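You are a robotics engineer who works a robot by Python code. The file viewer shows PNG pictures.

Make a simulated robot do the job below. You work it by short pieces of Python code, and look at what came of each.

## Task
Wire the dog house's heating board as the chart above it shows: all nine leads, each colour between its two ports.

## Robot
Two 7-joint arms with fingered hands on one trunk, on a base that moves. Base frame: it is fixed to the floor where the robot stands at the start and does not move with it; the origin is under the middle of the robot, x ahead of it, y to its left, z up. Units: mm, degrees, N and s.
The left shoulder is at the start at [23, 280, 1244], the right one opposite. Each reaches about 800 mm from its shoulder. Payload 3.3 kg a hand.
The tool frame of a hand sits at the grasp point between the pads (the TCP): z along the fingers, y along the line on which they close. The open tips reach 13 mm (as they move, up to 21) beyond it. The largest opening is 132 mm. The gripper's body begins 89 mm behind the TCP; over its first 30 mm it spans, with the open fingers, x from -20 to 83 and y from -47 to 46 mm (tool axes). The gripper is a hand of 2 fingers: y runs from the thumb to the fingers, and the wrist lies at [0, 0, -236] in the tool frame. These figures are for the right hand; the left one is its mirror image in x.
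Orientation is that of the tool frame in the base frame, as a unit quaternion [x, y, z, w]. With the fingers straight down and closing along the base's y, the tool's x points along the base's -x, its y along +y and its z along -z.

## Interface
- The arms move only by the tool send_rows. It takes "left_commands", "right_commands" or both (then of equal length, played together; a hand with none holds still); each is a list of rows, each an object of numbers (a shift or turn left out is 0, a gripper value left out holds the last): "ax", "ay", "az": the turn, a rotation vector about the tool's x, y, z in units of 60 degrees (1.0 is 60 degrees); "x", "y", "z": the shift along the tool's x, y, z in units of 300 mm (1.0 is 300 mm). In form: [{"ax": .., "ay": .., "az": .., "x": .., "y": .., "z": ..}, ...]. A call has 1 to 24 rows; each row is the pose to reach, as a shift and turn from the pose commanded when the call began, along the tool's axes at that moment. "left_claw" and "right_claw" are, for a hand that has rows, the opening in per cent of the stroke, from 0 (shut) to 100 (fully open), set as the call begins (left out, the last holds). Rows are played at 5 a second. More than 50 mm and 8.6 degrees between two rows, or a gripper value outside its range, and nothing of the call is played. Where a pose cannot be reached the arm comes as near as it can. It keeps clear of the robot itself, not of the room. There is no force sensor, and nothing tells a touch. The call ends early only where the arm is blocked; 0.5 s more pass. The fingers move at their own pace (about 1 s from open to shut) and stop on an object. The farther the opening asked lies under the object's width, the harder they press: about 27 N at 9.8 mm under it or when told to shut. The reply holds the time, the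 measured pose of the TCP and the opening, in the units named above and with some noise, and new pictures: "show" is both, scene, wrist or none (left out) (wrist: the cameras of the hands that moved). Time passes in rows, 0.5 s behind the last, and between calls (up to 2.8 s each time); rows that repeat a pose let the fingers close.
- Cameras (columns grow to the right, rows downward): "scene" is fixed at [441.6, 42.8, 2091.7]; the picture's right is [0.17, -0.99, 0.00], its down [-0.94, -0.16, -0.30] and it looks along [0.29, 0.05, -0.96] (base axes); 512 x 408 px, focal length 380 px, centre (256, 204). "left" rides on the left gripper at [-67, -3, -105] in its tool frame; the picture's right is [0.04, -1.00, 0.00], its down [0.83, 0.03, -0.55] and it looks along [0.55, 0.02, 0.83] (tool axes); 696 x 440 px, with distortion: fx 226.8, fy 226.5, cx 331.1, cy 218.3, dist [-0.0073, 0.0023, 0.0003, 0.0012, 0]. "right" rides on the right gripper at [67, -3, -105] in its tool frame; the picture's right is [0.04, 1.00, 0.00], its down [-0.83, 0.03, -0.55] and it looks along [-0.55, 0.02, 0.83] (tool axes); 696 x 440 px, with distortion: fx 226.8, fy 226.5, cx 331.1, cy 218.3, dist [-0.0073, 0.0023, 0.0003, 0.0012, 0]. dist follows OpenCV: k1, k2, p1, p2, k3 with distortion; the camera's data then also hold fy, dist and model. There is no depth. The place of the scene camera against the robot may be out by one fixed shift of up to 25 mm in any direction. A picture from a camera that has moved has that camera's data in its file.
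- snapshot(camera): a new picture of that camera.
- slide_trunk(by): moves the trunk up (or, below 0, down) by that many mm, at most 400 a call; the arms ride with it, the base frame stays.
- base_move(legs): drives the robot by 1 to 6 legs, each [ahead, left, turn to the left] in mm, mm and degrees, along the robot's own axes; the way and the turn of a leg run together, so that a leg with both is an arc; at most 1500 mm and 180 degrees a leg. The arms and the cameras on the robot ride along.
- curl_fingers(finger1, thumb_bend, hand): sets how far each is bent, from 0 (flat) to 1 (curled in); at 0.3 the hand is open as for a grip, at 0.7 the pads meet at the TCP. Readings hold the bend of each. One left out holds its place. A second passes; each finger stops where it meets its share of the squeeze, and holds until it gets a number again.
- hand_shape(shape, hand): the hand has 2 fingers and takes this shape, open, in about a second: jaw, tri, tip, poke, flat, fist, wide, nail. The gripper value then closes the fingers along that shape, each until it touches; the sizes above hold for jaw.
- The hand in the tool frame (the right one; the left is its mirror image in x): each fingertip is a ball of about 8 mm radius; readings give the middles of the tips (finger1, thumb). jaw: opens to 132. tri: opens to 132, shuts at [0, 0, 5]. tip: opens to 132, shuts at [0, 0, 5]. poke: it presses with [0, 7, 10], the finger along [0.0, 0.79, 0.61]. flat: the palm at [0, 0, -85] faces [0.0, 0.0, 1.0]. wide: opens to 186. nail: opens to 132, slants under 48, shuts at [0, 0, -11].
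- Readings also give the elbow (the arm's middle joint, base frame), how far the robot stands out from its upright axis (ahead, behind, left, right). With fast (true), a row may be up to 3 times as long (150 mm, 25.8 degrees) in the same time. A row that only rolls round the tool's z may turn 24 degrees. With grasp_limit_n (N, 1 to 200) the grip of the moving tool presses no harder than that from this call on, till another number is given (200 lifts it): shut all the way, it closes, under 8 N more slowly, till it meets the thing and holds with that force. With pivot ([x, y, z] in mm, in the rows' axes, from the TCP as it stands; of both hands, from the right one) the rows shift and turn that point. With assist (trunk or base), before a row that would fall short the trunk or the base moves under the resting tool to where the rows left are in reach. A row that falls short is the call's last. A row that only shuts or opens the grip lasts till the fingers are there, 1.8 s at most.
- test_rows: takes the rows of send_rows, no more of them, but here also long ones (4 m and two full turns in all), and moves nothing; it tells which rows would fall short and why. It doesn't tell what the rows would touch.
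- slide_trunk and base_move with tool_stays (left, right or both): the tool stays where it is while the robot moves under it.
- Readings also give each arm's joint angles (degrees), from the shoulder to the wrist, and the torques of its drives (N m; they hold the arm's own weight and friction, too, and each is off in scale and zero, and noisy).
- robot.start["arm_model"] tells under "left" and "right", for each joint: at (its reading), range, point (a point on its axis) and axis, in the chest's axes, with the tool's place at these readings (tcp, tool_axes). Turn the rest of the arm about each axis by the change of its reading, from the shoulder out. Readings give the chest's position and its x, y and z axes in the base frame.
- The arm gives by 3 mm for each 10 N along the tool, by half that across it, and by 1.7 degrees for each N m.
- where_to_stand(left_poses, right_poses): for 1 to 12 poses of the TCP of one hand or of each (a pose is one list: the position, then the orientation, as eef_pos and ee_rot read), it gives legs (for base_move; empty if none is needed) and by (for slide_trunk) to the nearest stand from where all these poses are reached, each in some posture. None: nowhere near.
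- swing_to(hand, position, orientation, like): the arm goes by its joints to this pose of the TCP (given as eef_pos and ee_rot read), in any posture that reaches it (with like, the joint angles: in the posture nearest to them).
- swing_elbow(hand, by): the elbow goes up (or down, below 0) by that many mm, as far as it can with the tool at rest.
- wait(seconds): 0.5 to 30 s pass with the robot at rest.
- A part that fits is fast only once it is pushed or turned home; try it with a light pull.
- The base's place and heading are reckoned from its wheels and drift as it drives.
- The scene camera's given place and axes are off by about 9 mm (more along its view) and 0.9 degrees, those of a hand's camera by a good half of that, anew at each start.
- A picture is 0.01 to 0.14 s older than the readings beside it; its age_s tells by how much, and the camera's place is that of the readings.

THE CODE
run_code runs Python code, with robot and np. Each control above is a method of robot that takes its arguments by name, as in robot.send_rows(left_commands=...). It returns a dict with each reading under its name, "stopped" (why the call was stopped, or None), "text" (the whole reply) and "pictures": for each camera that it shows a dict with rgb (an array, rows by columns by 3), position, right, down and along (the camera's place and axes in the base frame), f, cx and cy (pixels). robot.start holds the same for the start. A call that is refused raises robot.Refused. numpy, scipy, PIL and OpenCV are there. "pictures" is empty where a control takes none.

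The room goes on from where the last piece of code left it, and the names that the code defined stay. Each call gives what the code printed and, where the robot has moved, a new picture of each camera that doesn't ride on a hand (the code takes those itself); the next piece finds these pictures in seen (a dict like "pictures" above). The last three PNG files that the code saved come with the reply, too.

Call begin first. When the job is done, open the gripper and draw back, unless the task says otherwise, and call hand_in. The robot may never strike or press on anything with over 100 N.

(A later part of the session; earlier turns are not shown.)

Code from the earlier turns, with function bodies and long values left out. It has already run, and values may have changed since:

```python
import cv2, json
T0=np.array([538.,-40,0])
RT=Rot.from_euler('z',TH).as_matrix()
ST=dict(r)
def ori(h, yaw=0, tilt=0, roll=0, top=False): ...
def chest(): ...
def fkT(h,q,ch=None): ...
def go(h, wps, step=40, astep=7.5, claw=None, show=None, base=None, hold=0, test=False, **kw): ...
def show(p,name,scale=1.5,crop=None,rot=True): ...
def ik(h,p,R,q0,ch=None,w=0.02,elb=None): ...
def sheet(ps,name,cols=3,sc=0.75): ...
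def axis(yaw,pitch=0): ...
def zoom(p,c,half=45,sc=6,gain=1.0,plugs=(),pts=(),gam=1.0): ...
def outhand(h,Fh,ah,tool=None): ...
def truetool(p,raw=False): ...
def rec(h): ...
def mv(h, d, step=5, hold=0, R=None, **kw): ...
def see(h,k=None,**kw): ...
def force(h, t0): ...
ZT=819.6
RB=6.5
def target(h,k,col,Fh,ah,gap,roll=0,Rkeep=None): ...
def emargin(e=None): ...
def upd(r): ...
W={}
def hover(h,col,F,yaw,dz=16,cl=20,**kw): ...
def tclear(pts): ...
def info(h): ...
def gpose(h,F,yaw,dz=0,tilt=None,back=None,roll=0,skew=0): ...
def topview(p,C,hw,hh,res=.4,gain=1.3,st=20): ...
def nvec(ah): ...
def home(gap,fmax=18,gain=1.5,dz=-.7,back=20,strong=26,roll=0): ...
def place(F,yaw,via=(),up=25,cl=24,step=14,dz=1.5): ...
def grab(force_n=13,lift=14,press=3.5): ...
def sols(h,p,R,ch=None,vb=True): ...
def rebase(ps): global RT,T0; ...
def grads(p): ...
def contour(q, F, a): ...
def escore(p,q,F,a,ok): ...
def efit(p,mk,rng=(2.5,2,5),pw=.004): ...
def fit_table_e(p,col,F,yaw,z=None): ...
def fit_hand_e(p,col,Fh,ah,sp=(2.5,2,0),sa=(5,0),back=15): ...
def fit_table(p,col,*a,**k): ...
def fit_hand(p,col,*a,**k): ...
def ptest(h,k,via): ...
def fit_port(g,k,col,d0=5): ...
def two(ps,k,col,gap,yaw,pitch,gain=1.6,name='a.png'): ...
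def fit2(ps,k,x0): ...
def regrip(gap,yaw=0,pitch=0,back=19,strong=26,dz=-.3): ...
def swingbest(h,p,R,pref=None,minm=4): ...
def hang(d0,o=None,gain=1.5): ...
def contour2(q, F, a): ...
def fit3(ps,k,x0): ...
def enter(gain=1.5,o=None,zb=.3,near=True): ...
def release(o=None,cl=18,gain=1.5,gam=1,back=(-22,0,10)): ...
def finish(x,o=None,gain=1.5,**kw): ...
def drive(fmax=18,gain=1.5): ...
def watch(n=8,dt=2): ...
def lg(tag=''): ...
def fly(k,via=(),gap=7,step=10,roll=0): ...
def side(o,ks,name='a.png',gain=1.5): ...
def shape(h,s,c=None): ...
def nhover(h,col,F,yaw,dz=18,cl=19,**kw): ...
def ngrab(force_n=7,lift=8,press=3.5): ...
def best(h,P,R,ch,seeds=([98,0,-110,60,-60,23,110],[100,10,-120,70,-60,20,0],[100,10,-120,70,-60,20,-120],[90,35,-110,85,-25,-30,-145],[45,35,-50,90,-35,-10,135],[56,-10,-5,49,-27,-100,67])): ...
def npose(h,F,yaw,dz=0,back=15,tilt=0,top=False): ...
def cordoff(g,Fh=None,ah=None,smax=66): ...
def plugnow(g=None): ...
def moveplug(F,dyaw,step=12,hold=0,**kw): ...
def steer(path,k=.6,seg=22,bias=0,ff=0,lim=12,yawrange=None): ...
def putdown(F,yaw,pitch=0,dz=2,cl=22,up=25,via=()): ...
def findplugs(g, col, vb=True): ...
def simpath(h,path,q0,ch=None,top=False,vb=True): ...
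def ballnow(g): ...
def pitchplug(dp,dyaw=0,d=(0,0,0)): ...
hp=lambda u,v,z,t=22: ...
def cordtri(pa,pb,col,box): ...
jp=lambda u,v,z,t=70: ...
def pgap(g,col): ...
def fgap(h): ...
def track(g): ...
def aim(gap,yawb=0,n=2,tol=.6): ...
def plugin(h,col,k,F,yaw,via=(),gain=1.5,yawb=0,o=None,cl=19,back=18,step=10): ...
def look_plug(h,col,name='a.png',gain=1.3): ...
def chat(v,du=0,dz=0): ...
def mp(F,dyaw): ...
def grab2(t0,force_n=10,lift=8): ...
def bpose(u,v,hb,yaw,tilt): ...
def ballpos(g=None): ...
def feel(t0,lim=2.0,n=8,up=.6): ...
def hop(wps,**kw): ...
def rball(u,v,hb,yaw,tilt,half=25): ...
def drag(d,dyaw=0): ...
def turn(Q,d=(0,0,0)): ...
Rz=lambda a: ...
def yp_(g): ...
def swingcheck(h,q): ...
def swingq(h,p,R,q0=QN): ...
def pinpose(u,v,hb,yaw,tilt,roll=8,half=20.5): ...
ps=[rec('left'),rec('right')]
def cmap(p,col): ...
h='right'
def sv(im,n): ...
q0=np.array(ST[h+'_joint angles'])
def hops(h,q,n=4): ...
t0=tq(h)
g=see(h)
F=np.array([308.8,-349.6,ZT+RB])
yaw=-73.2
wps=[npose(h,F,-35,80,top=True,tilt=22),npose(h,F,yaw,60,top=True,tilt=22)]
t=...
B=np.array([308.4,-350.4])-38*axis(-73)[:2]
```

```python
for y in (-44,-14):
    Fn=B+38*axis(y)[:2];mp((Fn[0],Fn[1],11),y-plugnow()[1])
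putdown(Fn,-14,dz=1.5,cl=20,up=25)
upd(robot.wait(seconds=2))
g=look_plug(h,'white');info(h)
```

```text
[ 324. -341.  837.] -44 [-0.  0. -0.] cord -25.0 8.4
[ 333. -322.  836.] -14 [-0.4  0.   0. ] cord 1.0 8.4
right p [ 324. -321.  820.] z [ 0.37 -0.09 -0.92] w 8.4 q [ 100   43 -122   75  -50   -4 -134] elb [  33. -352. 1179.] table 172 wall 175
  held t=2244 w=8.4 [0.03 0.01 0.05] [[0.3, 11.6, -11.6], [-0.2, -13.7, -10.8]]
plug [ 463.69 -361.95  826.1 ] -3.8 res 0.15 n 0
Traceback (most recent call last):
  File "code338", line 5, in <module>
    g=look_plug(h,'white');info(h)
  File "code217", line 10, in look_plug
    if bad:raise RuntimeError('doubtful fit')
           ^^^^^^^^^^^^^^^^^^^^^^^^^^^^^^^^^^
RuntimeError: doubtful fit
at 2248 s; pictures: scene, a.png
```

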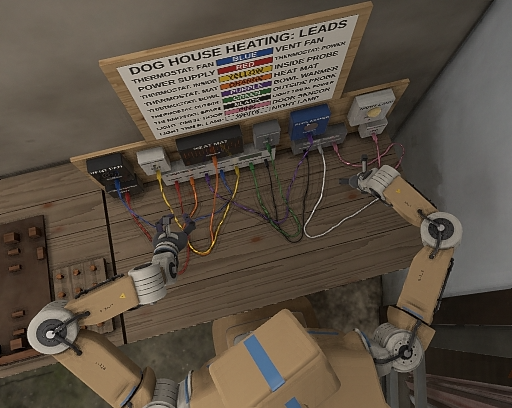

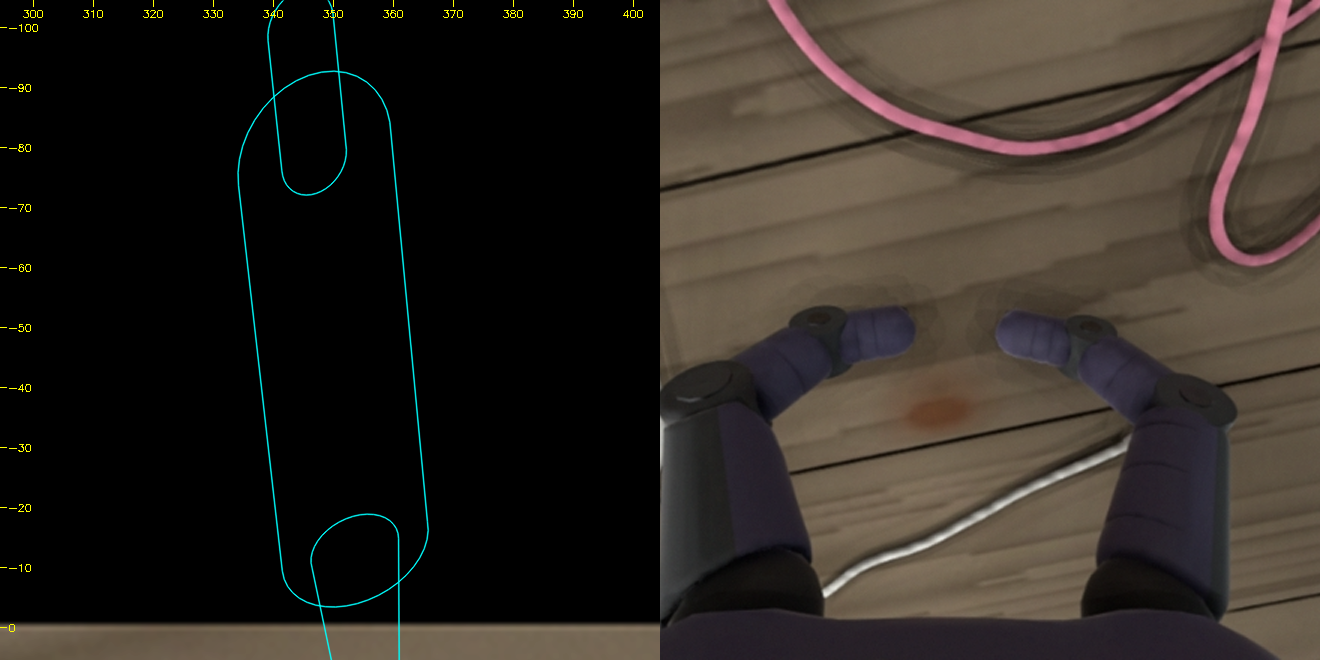

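```python
mv(h,[-20,-20,70],step=18,hold=2);info(h)
g=see(h);sv(topview(g,(280,-350),190,150,res=.3,gain=1.6),'a.png');print(findplugs(g,'white'));show(g,'b.png',2)
```

```text
right p [ 304. -343.  914.] z [ 0.37 -0.09 -0.92] w 24.6 q [ 115   50 -120   83  -63    0 -135] elb [  -4. -375. 1228.] table 267 wall 138
no fix
[]
at 2249 s; pictures: scene, a.png, b.png
```

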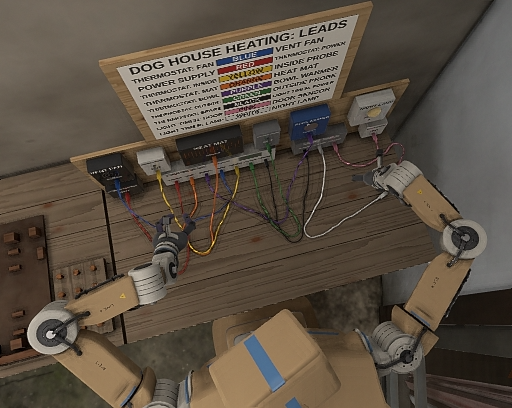

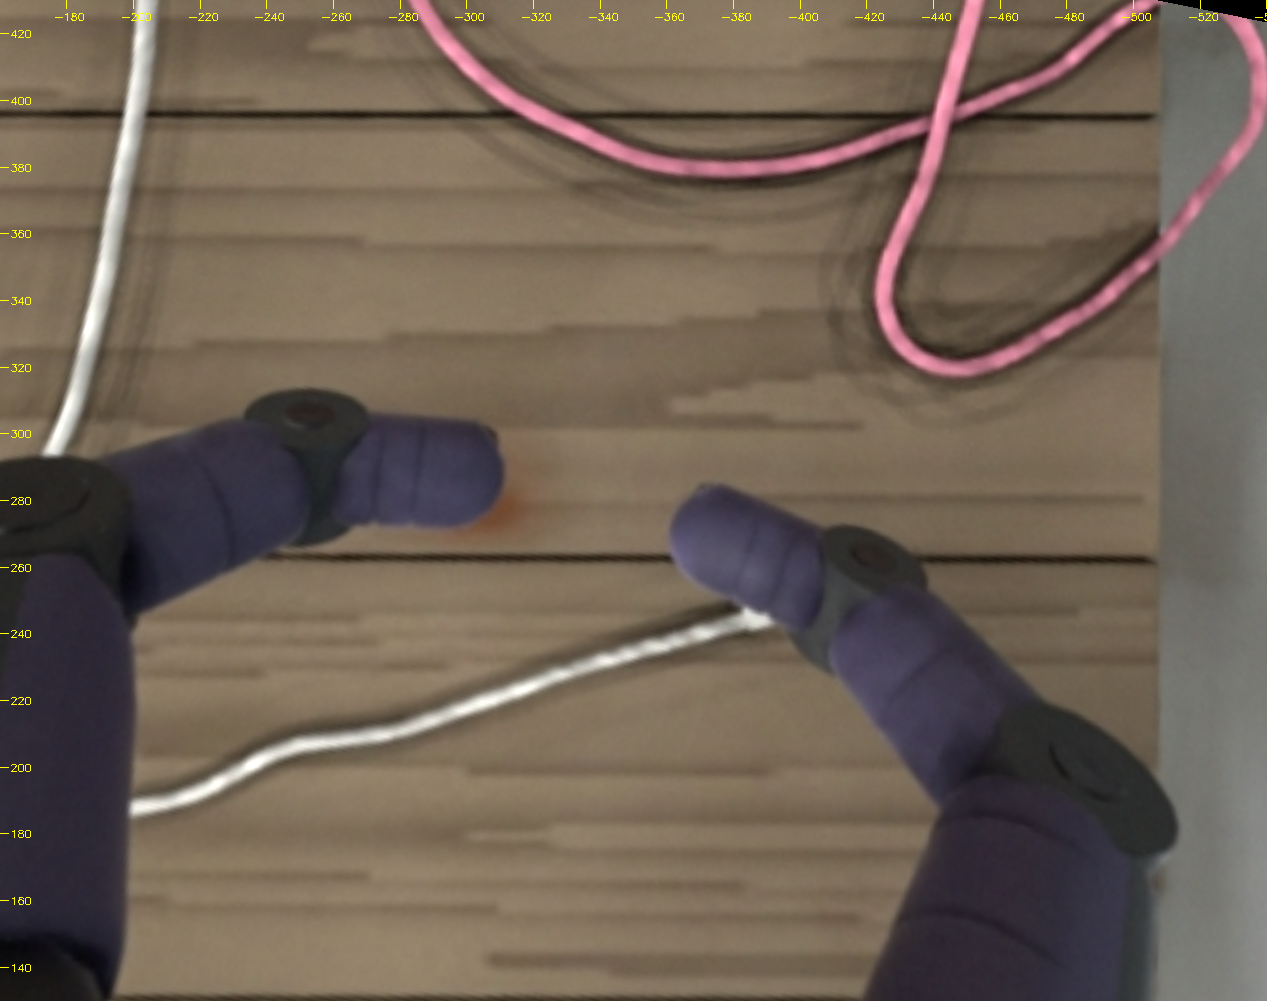

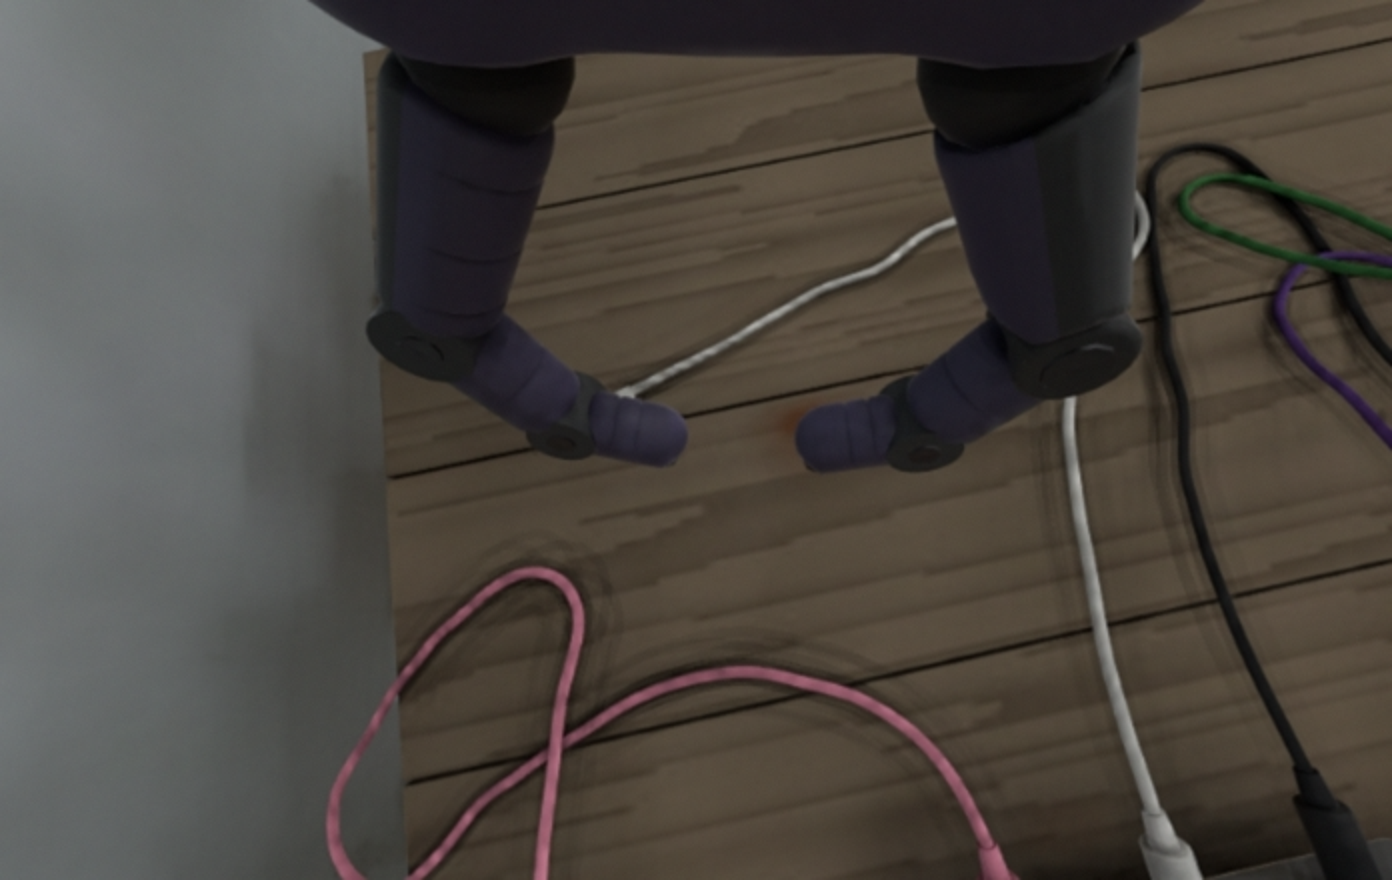

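```python
mv(h,[10,-45,0],step=15,hold=3);info(h)
g=see(h);sv(topview(g,(260,-380),130,100,res=.25,gain=1.6),'a.png');print(findplugs(g,'white'))
```

```text
right p [ 313. -388.  916.] z [ 0.37 -0.09 -0.92] w 24.6 q [ 114   51 -122   72  -61    5 -144] elb [  -1. -378. 1221.] table 267 wall 135
no fix
white [ 257.6 -419.4  826.1] -69.5 res 1.40 161
[(array([ 257.62, -419.41,  826.1 ]), np.float64(-69.53606801872506))]
at 2251 s; pictures: scene, a.png
```

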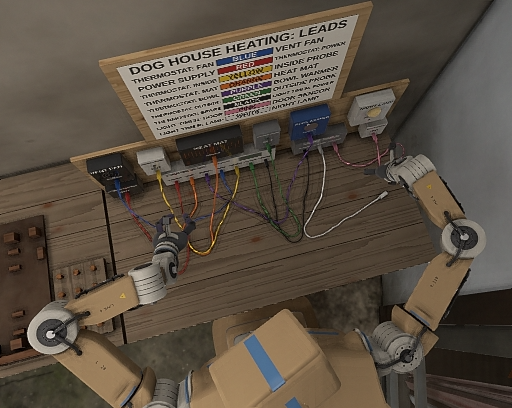

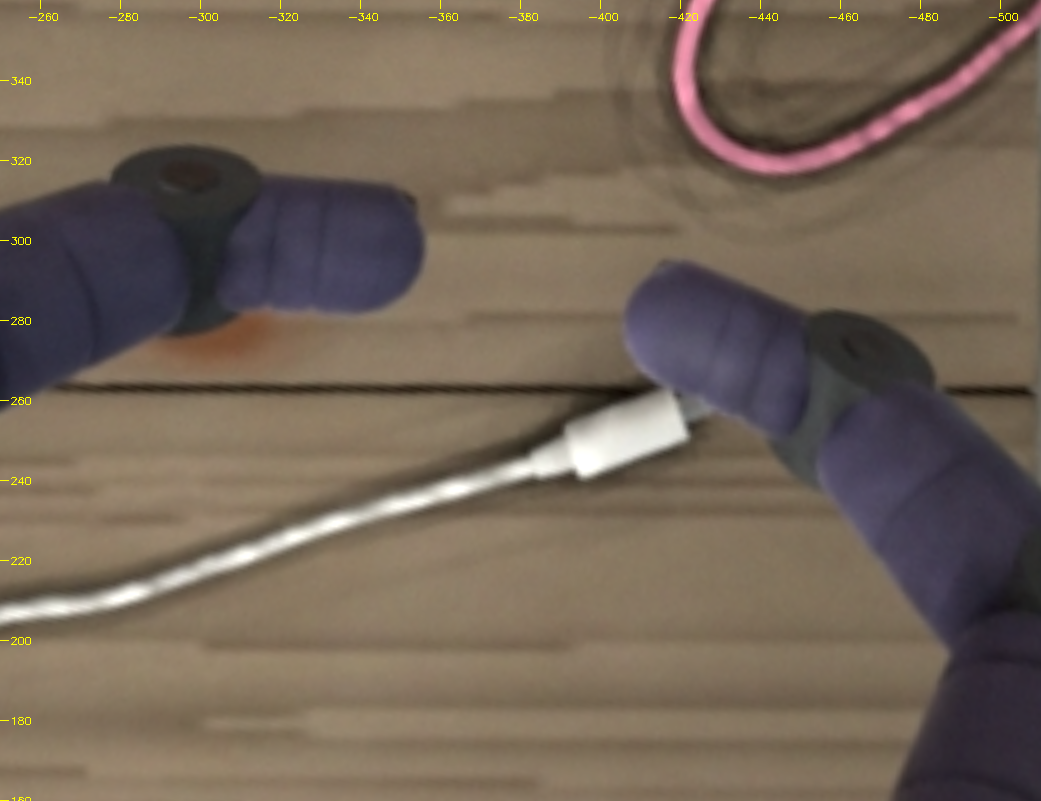

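```python
F=np.array([257.6,-419.4,ZT+RB]);yaw=-69.5
for y in (-69.5,-50,-35):
  for t in (70,60):
    print(y,t);sols(h,*gpose(h,F,y,0,tilt=t,back=18))
print([ (j['range']) for j in robot.start['arm_model']['right']['joints']] if 'joints' in robot.start['arm_model']['right'] else robot.start['arm_model']['right'])
```

```text
-69.5 70
   [  49.   43.  -72.   87.  -20. -105. -139.] elb [ -22. -346. 1009.] margin 10 table 43 wall 160
   [  63.   38. -112.   81.   57. -108.  172.] elb [  11. -330. 1033.] margin 0 table 27 wall 189
   [ 26. -11.   6.  77.  70. -12.  75.] elb [ -49. -113.  913.] margin 12 table 39 wall 382
-69.5 60
   [  39.   42.  -48.   91.  -29. -103. -145.] elb [ -43. -346.  988.] margin 12 table 82 wall 152
   [  94.   17. -144.   79.  -82.  -31.  -36.] elb [  89. -242. 1149.] margin 2 table 82 wall 307
   [  53.   44.  -85.   89.   44. -104.  169.] elb [ -20. -352. 1019.] margin 3 table 62 wall 154
   [ 31. -13.  11.  82.  73. -21.  63.] elb [ -29. -108.  926.] margin 10 table 51 wall 394
-50 70
   [  66.   56. -103.  103.  -26.  -92. -122.] elb [ -34. -393. 1073.] margin 23 table 43 wall 108
   [  72.   47. -136.   97.   69.  -93.  172.] elb [  -4. -369. 1071.] margin 0 table 33 wall 144
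   [  7.   2.  -1. 100.  55. -30.  78.] elb [-137. -172.  875.] margin 25 table 20 wall 288
   [  62.   54.  -94.  101.  -45.  -92. -109.] elb [ -32. -388. 1063.] margin 23 table 43 wall 114
-50 60
   [  43.   58.  -61.  105.  -43.  -86. -130.] elb [ -72. -400. 1038.] margin 29 table 82 wall 86
   [  93.   37. -135.   99.  -79.  -60.  -52.] elb [  48. -331. 1147.] margin 5 table 82 wall 202
   [ 44.  56. -84. 104.  53. -86. 155.] elb [ -72. -394. 1027.] margin 17 table 59 wall 92
   [ 13.   0.   2. 102.  61. -44.  66.] elb [-108. -169.  882.] margin 23 table 33 wall 304
-35 70
   [ -5.  18.   0. 108.  32. -38. 100.] elb [-202. -252.  883.] margin 36 table 21 wall 184
   [ 25.  59. -74. 104.  66. -58. 139.] elb [-123. -402. 1005.] margin 18 table 19 wall 65
   [ -3.   3.  15. 108.  20. -35.  88.] elb [-189. -184.  870.] margin 26 table 21 wall 256
-35 60
   [  82.   69. -126.  112.    5.  -69. -152.] elb [ -79. -431. 1123.] margin 20 table 82 wall 53
   [ -2.  32.  -8. 111.  31. -58. 115.] elb [-187. -317.  912.] margin 33 table 52 wall 124
   [ -0.  14.   7. 111.  26. -54.  94.] elb [-178. -237.  879.] margin 33 table 41 wall 208
   [ 100.   61. -147.  112.   -7.  -69. -129.] elb [ -43. -416. 1159.] margin 0 table 82 wall 82
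   [  9.  59. -38. 111.  29. -64. 151.] elb [-158. -407. 1002.] margin 21 table 70 wall 46
{'at': [135.44, -10.68, -102.78, 73.73, -83.17, 47.78, 82.22], 'range': [[-66.0, 170.0], [-23.0, 147.0], [-147.0, 147.0], [2.0, 144.0], [-84.0, 84.0], [-115.0, 115.0], [-172.0, 172.0]], 'point': [[16.0, -216.4, 0.5], [16.0, -282.4, 0.4], [76.0, -266.3, 61.8], [217.0, -201.7, 197.0], [279.6, -11.8, 203.7], [332.5, -18.8, 157.2], [333.6, -18.7, 102.2]], 'axis': [[0.0, -1.0, -0.0018], [0.7147, 0.0013, -0.6994], [0.6873, 0.1841, 0.7027], [-0.7257, 0.2161, 0.6532], [0.6509, -0.0918, 0.7536], [0.1349, 0.9908, 0.0042], [0.02, 0.0015, -0.9998]], 'slides': [False, False, False, False, False, False, False], 'tcp': [337.2, -18.4, -79.1], 'tool_axes': [[-0.9998, -0.0004, -0.02], [-0.0004, 1.0, 0.0015], [0.02, 0.0015, -0.9998]]}
at 2251 s; pictures: none, as the robot has not moved
```

```python
c,C=chest();print(c)
Pt,Rt=target(h,'lamp','white',np.array([5,0,21.]),np.array([.34,0,.94]),-10)
path=[gpose(h,F,-69.5,135,back=18),gpose(h,F,-69.5,0,back=18),(np.array([280,-400,880.]),ori(h,-45,70,top=True)),(np.array([330,-392,940.]),ori(h,-20,70,top=True)),(np.array([400,-389,990.]),ori(h,0,70,top=True)),(Pt,Rt)]
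for dv in (0,40,80):
  for du in (0,-40):
    print('dv',dv,'du',du);q=np.array([26,-11,6,77,70,-12,75.])
    for P,R in path:
        q,e,pts,m=ik(h,P,R,q,(c+[du,dv,0],C),w=.03);print('  ',q.round(0),round(e,1),'elb',pts[3].round(0),'m',round(m),'tab',round(tclear(pts)),'wall',round(emargin(pts[3])))
```

```text
[-201.48  118.19 1162.3 ]
dv 0 du 0
   [ 38. -18.  10.  99.  77. -13.  42.] 0.1 elb [ -5. -84. 952.] m 5 tab 77 wall 428
   [ 26. -12.   8.  78.  69. -11.  74.] 0.0 elb [ -48. -109.  913.] m 11 tab 40 wall 386
   [ 14.   3.   0. 103.  53. -39.  71.] 0.0 elb [-105. -182.  883.] m 26 tab 34 wall 292
   [ 17.  10.  24. 108. -13. -54. 101.] 0.1 elb [ -98. -228.  892.] m 33 tab 44 wall 248
   [ 39.  21.  34.  82. -56. -46. 114.] 0.0 elb [ -18. -287.  961.] m 28 tab 86 wall 221
   [ 47.  21.  26.  65. -41. -41. 102.] 0.0 elb [  11. -285.  990.] m 43 tab 115 wall 233
dv 0 du -40
   [ 44. -16.  11.  85.  75. -12.  49.] 0.1 elb [-21. -94. 972.] m 7 tab 97 wall 412
   [ 36. -12.  11.  62.  67.  -7.  79.] 0.0 elb [ -50. -115.  939.] m 11 tab 43 wall 380
   [ 21.   3.  -0.  92.  51. -37.  74.] 0.0 elb [-111. -181.  896.] m 26 tab 45 wall 289
   [ 24.   9.  21.  98.  -7. -51.  94.] 0.0 elb [-105. -224.  906.] m 32 tab 59 wall 249
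   [ 46.  17.  34.  70. -45. -47.  99.] 0.0 elb [ -28. -270.  981.] m 39 tab 106 wall 233
   [ 56.  19.  26.  48. -32. -38.  88.] 0.0 elb [  -1. -278. 1024.] m 42 tab 149 wall 236
dv 40 du 0
   [ 39. -13.  14.  98.  73. -18.  42.] 0.1 elb [  1. -69. 950.] m 10 tab 75 wall 446
   [ 27.  -8.  11.  77.  64. -14.  74.] 0.0 elb [-46. -91. 911.] m 15 tab 37 wall 405
   [ 14.   6.   7. 101.  43. -41.  77.] 0.0 elb [-107. -162.  885.] m 29 tab 35 wall 311
   [ 19.  13.  31. 102. -24. -51. 106.] 0.1 elb [ -89. -207.  901.] m 36 tab 45 wall 272
   [ 42.  26.  36.  72. -57. -43. 111.] 0.0 elb [ -16. -269.  979.] m 27 tab 104 wall 239
   [ 51.  26.  28.  54. -43. -38.  98.] 0.0 elb [  14. -268. 1013.] m 41 tab 138 wall 252
dv 40 du -40
   [ 45. -11.  15.  84.  72. -16.  49.] 0.1 elb [-16. -79. 970.] m 12 tab 95 wall 429
   [ 36.  -8.  14.  62.  63. -10.  79.] 0.0 elb [-48. -97. 937.] m 15 tab 43 wall 399
   [ 21.   6.   7.  91.  42. -38.  78.] 0.0 elb [-111. -158.  898.] m 29 tab 46 wall 312
   [ 26.  12.  28.  93. -16. -49.  96.] 0.0 elb [ -96. -200.  914.] m 35 tab 60 wall 277
   [ 50.  22.  37.  60. -47. -44.  94.] 0.0 elb [ -25. -254. 1001.] m 37 tab 126 wall 250
   [ 63.  24.  31.  33. -32. -34.  79.] 0.1 elb [   3. -263. 1058.] m 31 tab 183 wall 253
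dv 80 du 0
   [ 40.  -8.  18.  95.  70. -23.  44.] 0.0 elb [  6. -56. 949.] m 14 tab 74 wall 461
   [ 28.  -4.  16.  76.  59. -16.  76.] 0.0 elb [-42. -74. 911.] m 19 tab 37 wall 424
   [ 15.   8.  15.  98.  32. -41.  82.] 0.0 elb [-105. -135.  888.] m 31 tab 36 wall 338
   [ 22.  16.  37.  95. -31. -48. 107.] 0.0 elb [ -79. -186.  912.] m 39 tab 49 wall 298
   [ 46.  30.  39.  61. -57. -40. 103.] 0.0 elb [ -12. -249. 1001.] m 27 tab 126 wall 261
   [ 58.  31.  31.  39. -43. -34.  88.] 0.0 elb [  19. -250. 1046.] m 37 tab 171 wall 271
dv 80 du -40
   [ 46.  -6.  17.  82.  69. -20.  51.] 0.0 elb [-13. -66. 970.] m 15 tab 95 wall 443
   [ 37.  -3.  17.  61.  58. -11.  80.] 0.0 elb [-45. -79. 938.] m 20 tab 43 wall 418
   [ 23.   8.  14.  87.  32. -38.  81.] 0.0 elb [-107. -132.  902.] m 31 tab 48 wall 340
   [ 30.  15.  35.  86. -23. -46.  96.] 0.0 elb [ -86. -178.  927.] m 38 tab 65 wall 303
   [ 55.  27.  40.  47. -46. -42.  86.] 0.0 elb [ -23. -239. 1029.] m 38 tab 154 wall 267
   [ 77.  25.  68.  14.  -6. -40.  23.] 1.6 elb [  10. -238. 1106.] m 12 tab 199 wall 280
at 2251 s; pictures: none, as the robot has not moved
```

```python
r=go(h,(np.array([290,-350,1030.]),ori(h,-10,45,top=True)),step=20,astep=6,hold=1);info(h)
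shape(h,'jaw',24)
upd(robot.base_move(legs=[[0,60,0]]));ps=[rec('left'),rec('right')];print(rebase(ps));info('left');info(h);print(chest()[0])
P,R=np.array([270,-350,1000.]),ori(h,-30,70,top=True)
q,e,pts,m=ik(h,P,R,np.array([25,10,10,110,30,-50,80.]),w=.03);print(q.round(0),e,pts[3],np.round(swingcheck(h,q)))
q0=np.array(ST[h+'_joint angles'])
for t in np.linspace(0,1,9):
    p,R_,pts=fkT(h,q0+t*(q-q0));print(p.round(0),R_[:,2].round(2),pts[3].round(0))
```

```text
right p [ 291. -350. 1029.] z [ 0.69 -0.12 -0.71] w 24.6 q [ 132   68 -117  110  -64  -17 -134] elb [ -90. -425. 1231.] table 329 wall 54
left loc [ 0.68 -0.61  0.04] [ 0.    0.01 -0.04] n 6 rms 0.04 []
right loc [ 1.17 -0.73  1.01] [-0.    0.04 -0.05] n 5 rms 0.04 []
numpy/_core/fromnumeric.py:3860: RuntimeWarning: Mean of empty slice.
  return _methods._mean(a, axis=axis, dtype=dtype,
numpy/_core/_methods.py:144: RuntimeWarning: invalid value encountered in scalar divide
  ret = ret.dtype.type(ret / rcount)
code71:13: RuntimeWarning: Mean of empty slice.
  Q=Rot.from_euler('z',ang,degrees=True).as_matrix();t=B_.mean(0)-Q@A_.mean(0);t[2]=0
Traceback (most recent call last):
  File "code343", line 3, in <module>
    upd(robot.base_move(legs=[[0,60,0]]));ps=[rec('left'),rec('right')];print(rebase(ps));info('left');info(h);print(chest()[0])
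                                                                              ~~~~~~^^^^
  File "code71", line 13, in rebase
    Q=Rot.from_euler('z',ang,degrees=True).as_matrix();t=B_.mean(0)-Q@A_.mean(0);t[2]=0
                                                                    ~^~~~~~~~~~~
ValueError: matmul: Input operand 1 does not have enough dimensions (has 0, gufunc core with signature (n?,k),(k,m?)->(n?,m?) requires 1)
at 2258 s; pictures: scene
```

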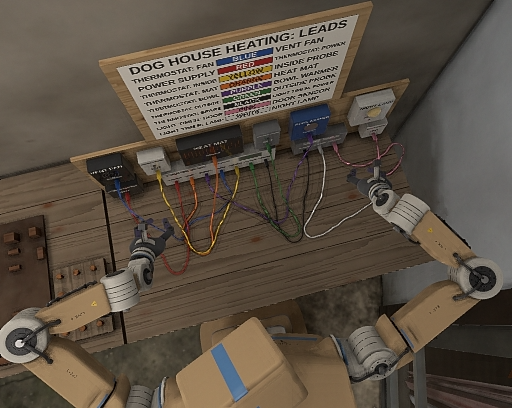

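```python
print(T0 if 'T0' in globals() else None,RT)
info('left');info(h);print(chest()[0])
P,R=np.array([270,-350,1000.]),ori(h,-30,70,top=True)
q,e,pts,m=ik(h,P,R,np.array([25,10,10,110,30,-50,80.]),w=.03);print(q.round(0),e,pts[3],np.round(swingcheck(h,q)))
q0=np.array(ST[h+'_joint angles'])
for t in np.linspace(0,1,9):
    p,R_,pts=fkT(h,q0+t*(q-q0));print(p.round(0),R_[:,2].round(2),pts[3].round(0))
```

```text
[535.24 -42.14   0.  ] [[ 0.91 -0.4   0.  ]
 [ 0.4   0.91  0.  ]
 [ 0.    0.    1.  ]]
left p [ 293.  347. 1042.] z [ 0.74 -0.2  -0.64] w 24.3 q [ 123   37 -104  126  -66  -26 -106] elb [  43.  608. 1279.] table 328 
right p [ 292. -288. 1030.] z [ 0.69 -0.12 -0.71] w 32.4 q [ 132   68 -117  110  -64  -17 -134] elb [ -84. -366. 1234.] table 330 wall 115
[-199.6   176.71 1159.8 ]
[ 16.  13.  14. 125.  26. -71.  77.] 0.027439939220233453 [ -97.74 -178.79  891.72] [377. 996. 113.  40. 299.]
[ 290. -289. 1031.] [ 0.69 -0.12 -0.71] [ -85. -369. 1234.]
[ 346. -172. 1074.] [ 0.84  0.08 -0.54] [ -43. -350. 1224.]
[ 365.  -55. 1123.] [ 0.89  0.31 -0.34] [  -5. -329. 1197.]
[ 359.   26. 1181.] [ 0.89  0.45 -0.1 ] [  23. -307. 1155.]
[ 351.   42. 1239.] [0.89 0.44 0.12] [  36. -282. 1101.]
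[ 356.  -10. 1269.] [0.93 0.28 0.25] [  31. -258. 1042.]
[ 365. -115. 1239.] [0.98 0.01 0.2 ] [   6. -232.  983.]
[ 347. -240. 1142.] [ 0.96 -0.27 -0.02] [ -38. -206.  931.]
[ 270. -350. 1000.] [ 0.81 -0.47 -0.34] [ -98. -179.  892.]
at 2258 s; pictures: none, as the robot has not moved
```

```python
hops(h,q,4)
wp=[gpose(h,F,-69.5,110,back=18),gpose(h,F,-69.5,45,back=18),gpose(h,F,-69.5,0,back=18)]
print(go(h,wp,test=True)['text'].split('\n')[0])
```

```text
check [377. 996. 113.  40. 299.]
right p [ 365.  -56. 1123.] z [ 0.89  0.31 -0.34] w 32.4 q [102  55 -83 115 -42 -30 -80] elb [  -8. -331. 1194.] table 309 wall 180
check [376. 995. 179.  40. 373.]
right p [ 350.   38. 1242.] z [0.89 0.44 0.13] w 32.4 q [ 90  47 -73 119 -10 -43 -18] elb [  23. -304. 1159.] table 282 wall 220
check [371. 992. 216.  38. 357.]
right p [ 354.  -73. 1275.] z [0.96 0.09 0.28] w 32.4 q [ 85  52 -75 123  22 -60  57] elb [   6. -320. 1140.] table 265 wall 197
check [365. 992. 193.  38. 362.]
right p [ 271. -350.  996.] z [ 0.81 -0.47 -0.35] w 32.4 q [ 16  11  15 125  26 -71  76] elb [ -95. -170.  890.] table 42 wall 307
every row is in reach
at 2267 s; pictures: scene
```

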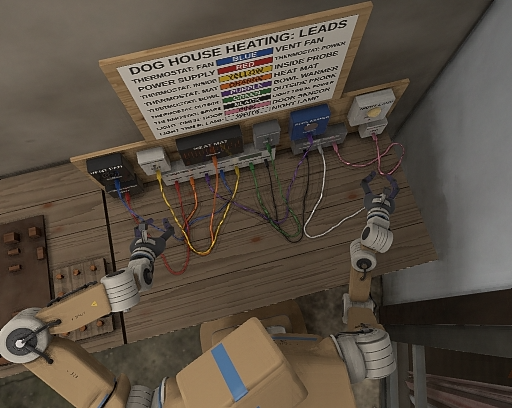

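```python
r=go(h,[gpose(h,F,-50,130,back=18)]+wp[:2],step=18,astep=5,claw=19,hold=2,grasp_limit_n=13);info(h)
assert not r.get('stopped')
g=hover(h,'white',F,-69.5,cl=19,back=18)
via=[(np.array([275,-400,870.]),ori(h,-50,70,top=True)),(np.array([310,-392,915.]),ori(h,-25,70,top=True)),(np.array([370,-389,975.]),ori(h,-5,70,top=True))]
print(ptest(h,'lamp',via))
```

```text
right p [ 251. -399.  875.] z [ 0.33 -0.88 -0.34] w 23.9 q [ 29  -7  13  87  66 -20  64] elb [-36. -79. 914.] table 39 wall 422
right p [ 250. -398.  848.] z [ 0.33 -0.88 -0.34] w 23.9 q [ 27  -7  14  83  63 -17  70] elb [-41. -78. 908.] table 35 wall 420
plug [ 257.5  -420.21  826.1 ] -69.9 res 1.35 n 2
every row is in reach
True
at 2270 s; pictures: scene, a.png
```

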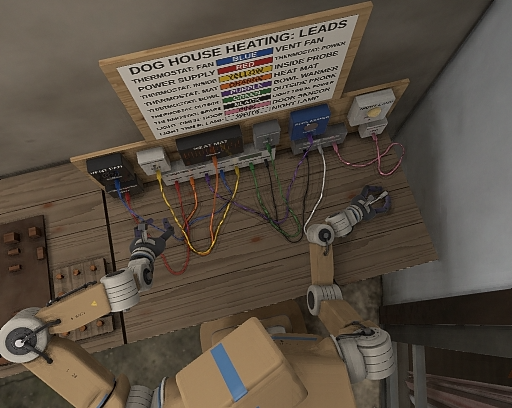

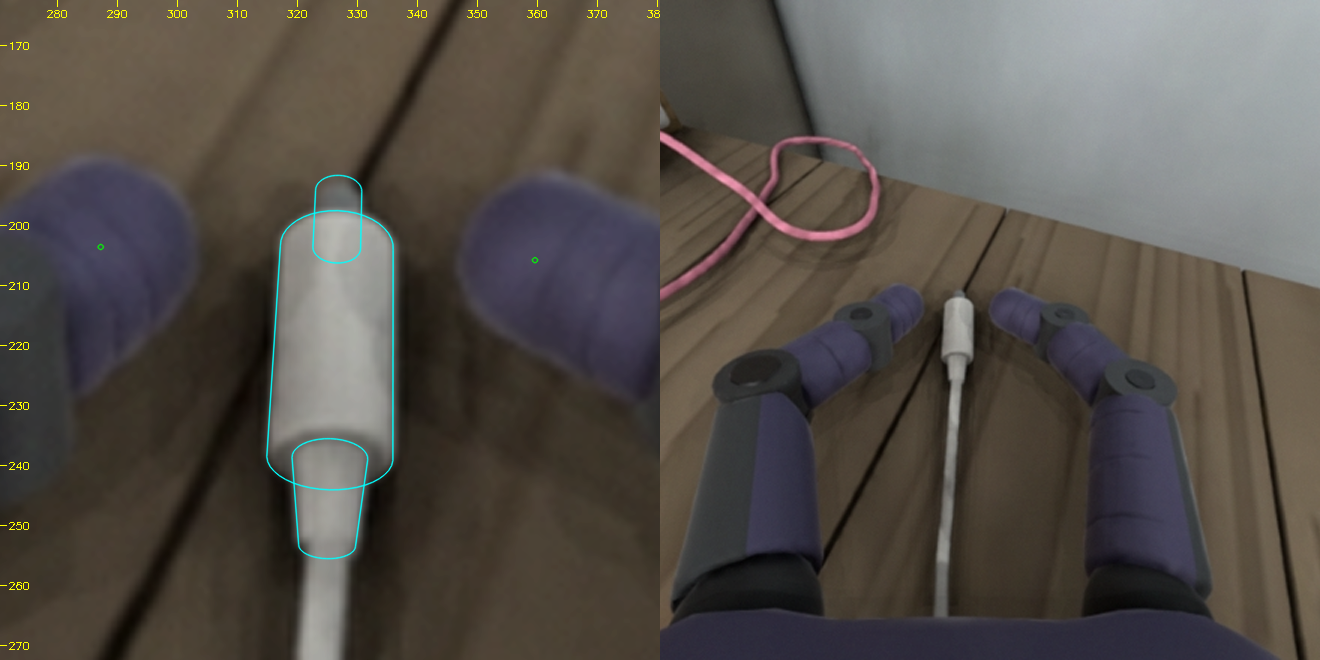

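```python
grab(force_n=10,lift=8,press=5);g0=pgap(W['g'],'white')
for wp_ in via:
    r=go(h,wp_,step=10,astep=4);g=see(h,vb=False);print(track(g),'gap %.1f/%.1f'%(pgap(g,'white'),g0),'cord %.0f'%cordoff(g),g['n']);info(h)
    if r.get('stopped'):raise RuntimeError('short')
sheet([zoom(g,np.array([325,205]),50,6,1.4,[(*outhand(None,W['Fh'],W['ah'],truetool(g)),'white')]),cv2.resize(np.clip(g['rgb']*1.3,0,255).astype(np.uint8),(949,600))[:,175:775]],'b.png',2,1)
```

```text
plug [ 256.68 -419.45  826.1 ] -69.8 res 1.32 n 0
touch 4 [ 0.7   0.17 -6.67] ball height 7.6 n 0 roll -0.3
held [ 4.46 -0.71 23.89] [ 0.34 -0.    0.94] w 5.5 ball 8.58 res 1.32 [-1.04 -0.82 -6.65]
  held t=2277 w=6.6 [-0.09  0.73 -0.82] [[0.2, 11.6, 5.5], [0.3, -13.2, 5.3]]
[ 0.14 -0.13  0.6 ] gap 16.3/16.0 cord 6 5
right p [ 275. -403.  872.] z [ 0.6  -0.72 -0.34] w 5.7 q [ 17   0  16  98  42 -36  70] elb [ -87. -109.  886.] table 32 wall 371
[ 0.06  0.12 -0.58] gap 16.6/16.0 cord 8 12
right p [ 312. -393.  914.] z [ 0.85 -0.4  -0.34] w 6.7 q [ 15  10  33 104 -15 -49 100] elb [-104. -174.  888.] table 45 wall 300
[ 0.58 -0.12 -0.42] gap 14.7/16.0 cord 7 18
right p [ 367. -389.  975.] z [ 0.94 -0.08 -0.34] w 6.3 q [ 34  24  41  83 -58 -44 115] elb [ -42. -246.  951.] table 75 wall 252
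at 2283 s; pictures: scene, a.png, b.png
```

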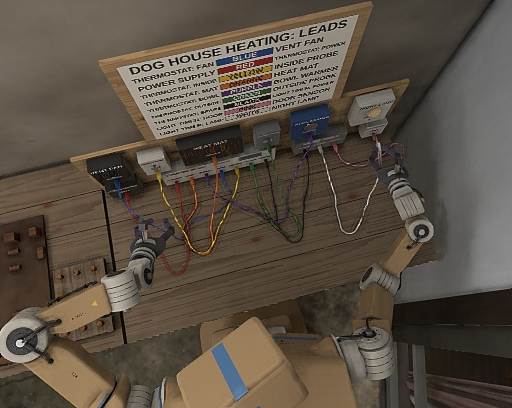

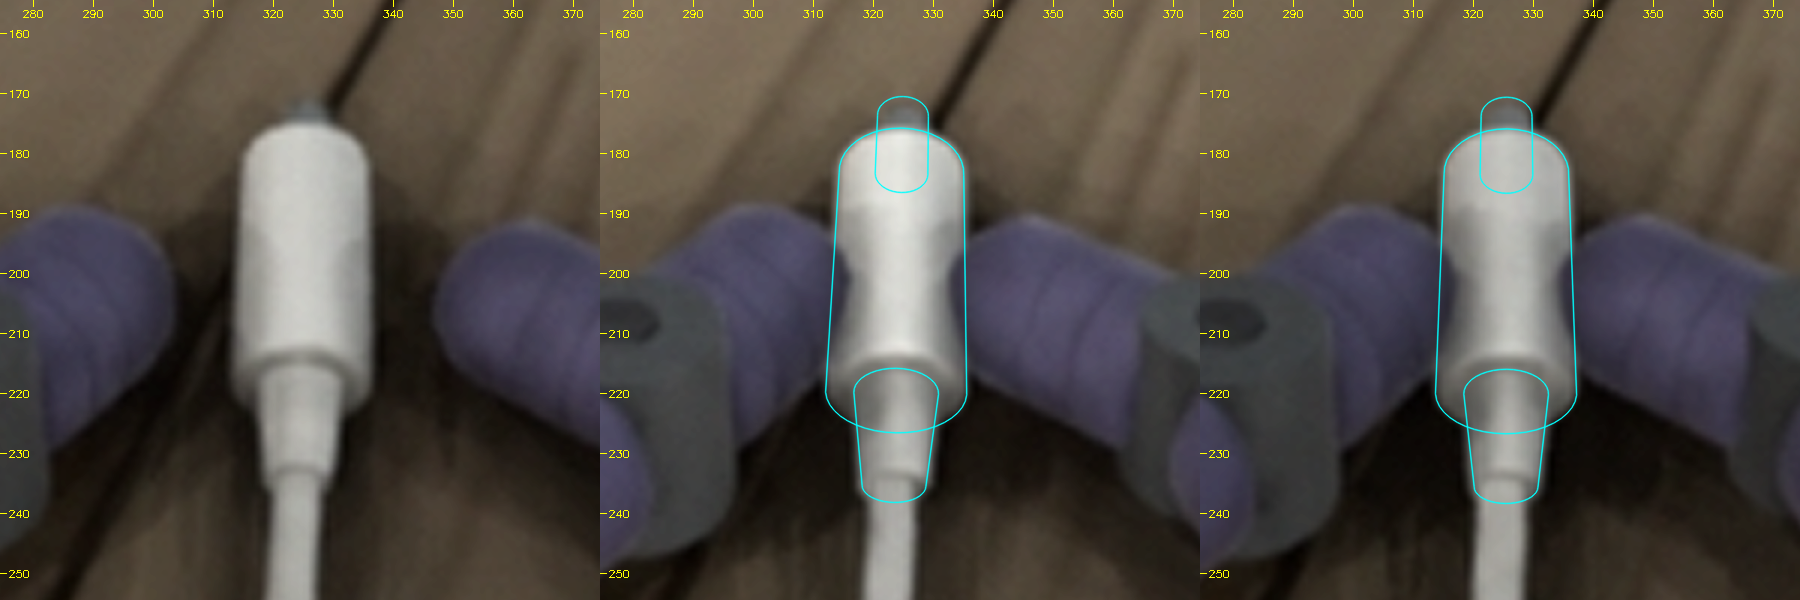

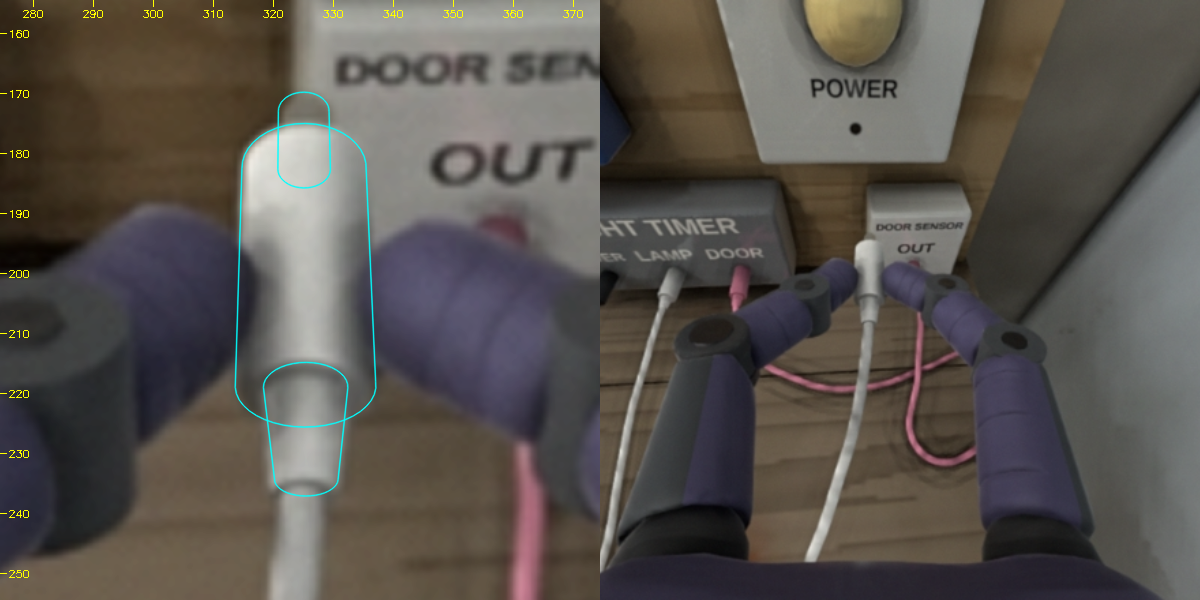

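```python
print(W['Fh'],W['ah'])
mv(h,[10,22,10],step=10,hold=1);g=see(h,vb=False);print(track(g),W['Fh'],W['ah'])
i0=zoom(g,np.array([325,205]),50,6,1.4,[(*outhand(None,W['Fh'],W['ah'],truetool(g)),'white')])
FH0,AH0=W['Fh'].copy(),W['ah'].copy()
fly('lamp',gap=8);g=W['g'];print(W['Fh'],W['ah'])
sheet([i0,zoom(g,np.array([325,195]),50,6,1.2,[(*outhand(None,W['Fh'],W['ah'],truetool(g)),'white')]),zoom(g,np.array([325,195]),50,6,1.2)],'a.png',3,1)
```

```text
[ 4.7  -0.45 24.54] [ 0.34 -0.02  0.94]
[0.1  0.13 0.48] [ 4.73 -0.2  24.64] [ 0.34 -0.02  0.94]
right p [ 435. -387.  989.] z [ 0.94 -0.02 -0.34] w 6.3 q [ 48  28  32  61 -49 -39 104] elb [   1. -257.  999.] table 125 wall 258
 arrived [-0.01 -0.2   0.82] gap px 14.6
[ 4.73 -0.19 24.63] [ 0.34 -0.    0.94]
at 2286 s; pictures: scene, a.png
```

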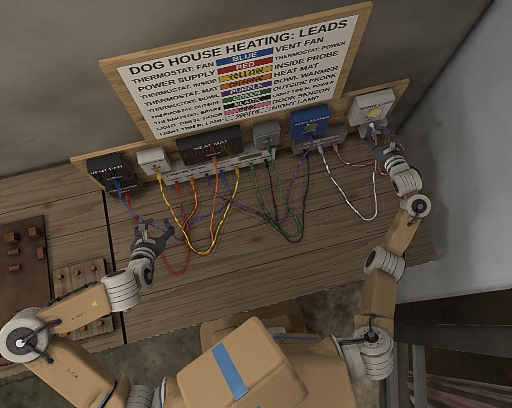

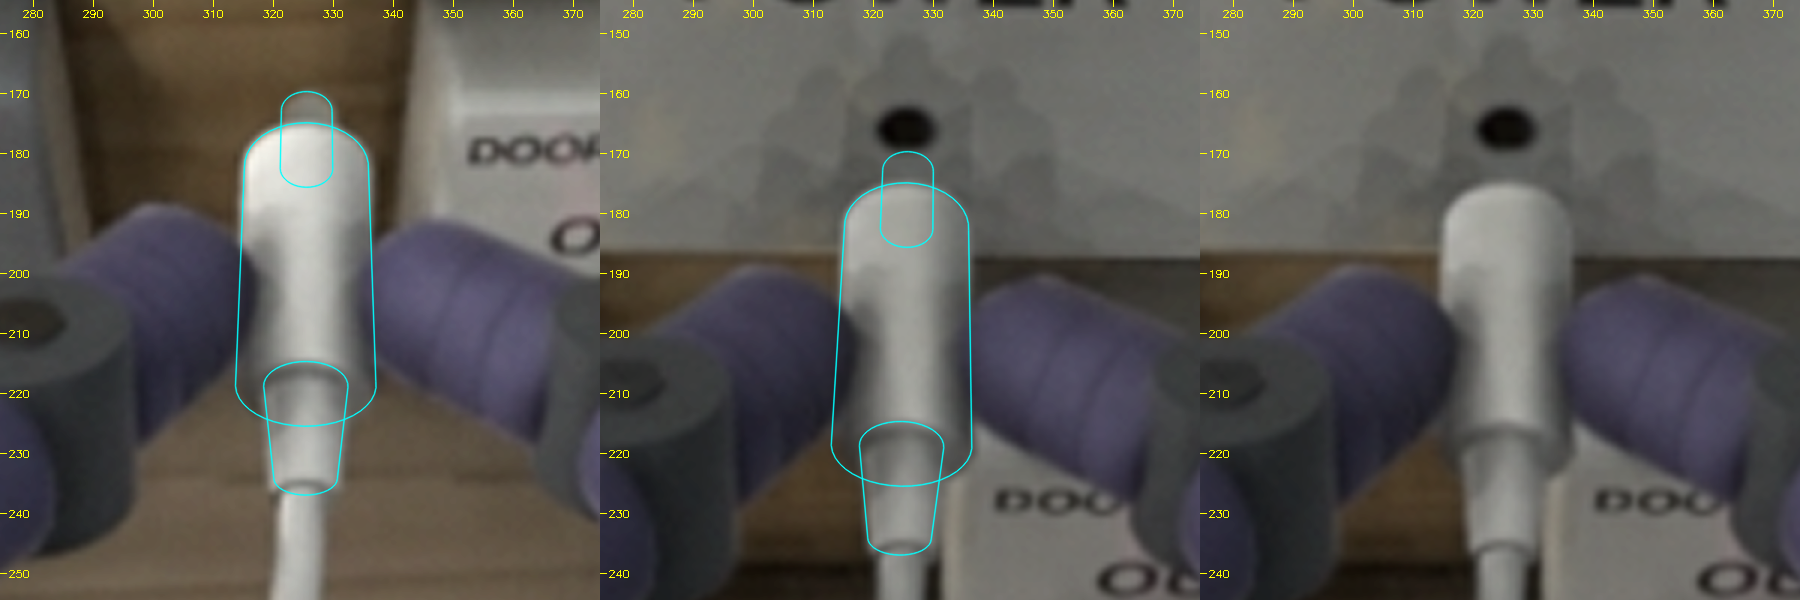

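```python
aim(6,0); x=enter(1.3,zb=0.); print(x)
```

```text
aim [-6.69  0.24  0.47] [-1.05  0.14] 6
 near [-1.38 -0.39 -1.28]
 near [-1.99 -0.28 -0.25]
 f [ 0.21 -0.19  0.12] hand [ 1.28  0.36 -0.92] plug [ 0.61  0.37 -0.92] slip -0.7 yaw -0.0 lost 0.4
 f [ 2.53 -0.5   0.23] hand [ 2.83 -0.26  0.2 ] plug [1.16 0.85 0.2 ] slip -1.7 yaw -2.4 lost 2.0
 f [ 6.47 -0.41 -0.35] hand [ 4.45  0.11 -0.25] plug [ 2.54  0.55 -0.25] slip -1.9 yaw -0.6 lost 2.9
 f [ 6.04 -0.28  0.02] hand [ 5.71  0.17 -0.29] plug [ 3.53  0.52 -0.29] slip -2.2 yaw -0.4 lost 4.1
 f [ 9.43 -0.58 -0.2 ] hand [ 6.97 -0.08  1.21] plug [3.5  0.98 1.2 ] slip -3.5 yaw -2.5 lost 6.3
hang gap,yaw,pitch [ 5.12 -0.44  1.6   0.27  0.02] -1.84
[ 5.12 -0.44  1.6   0.27  0.02]
at 2293 s; pictures: scene, c.png, b.png
```

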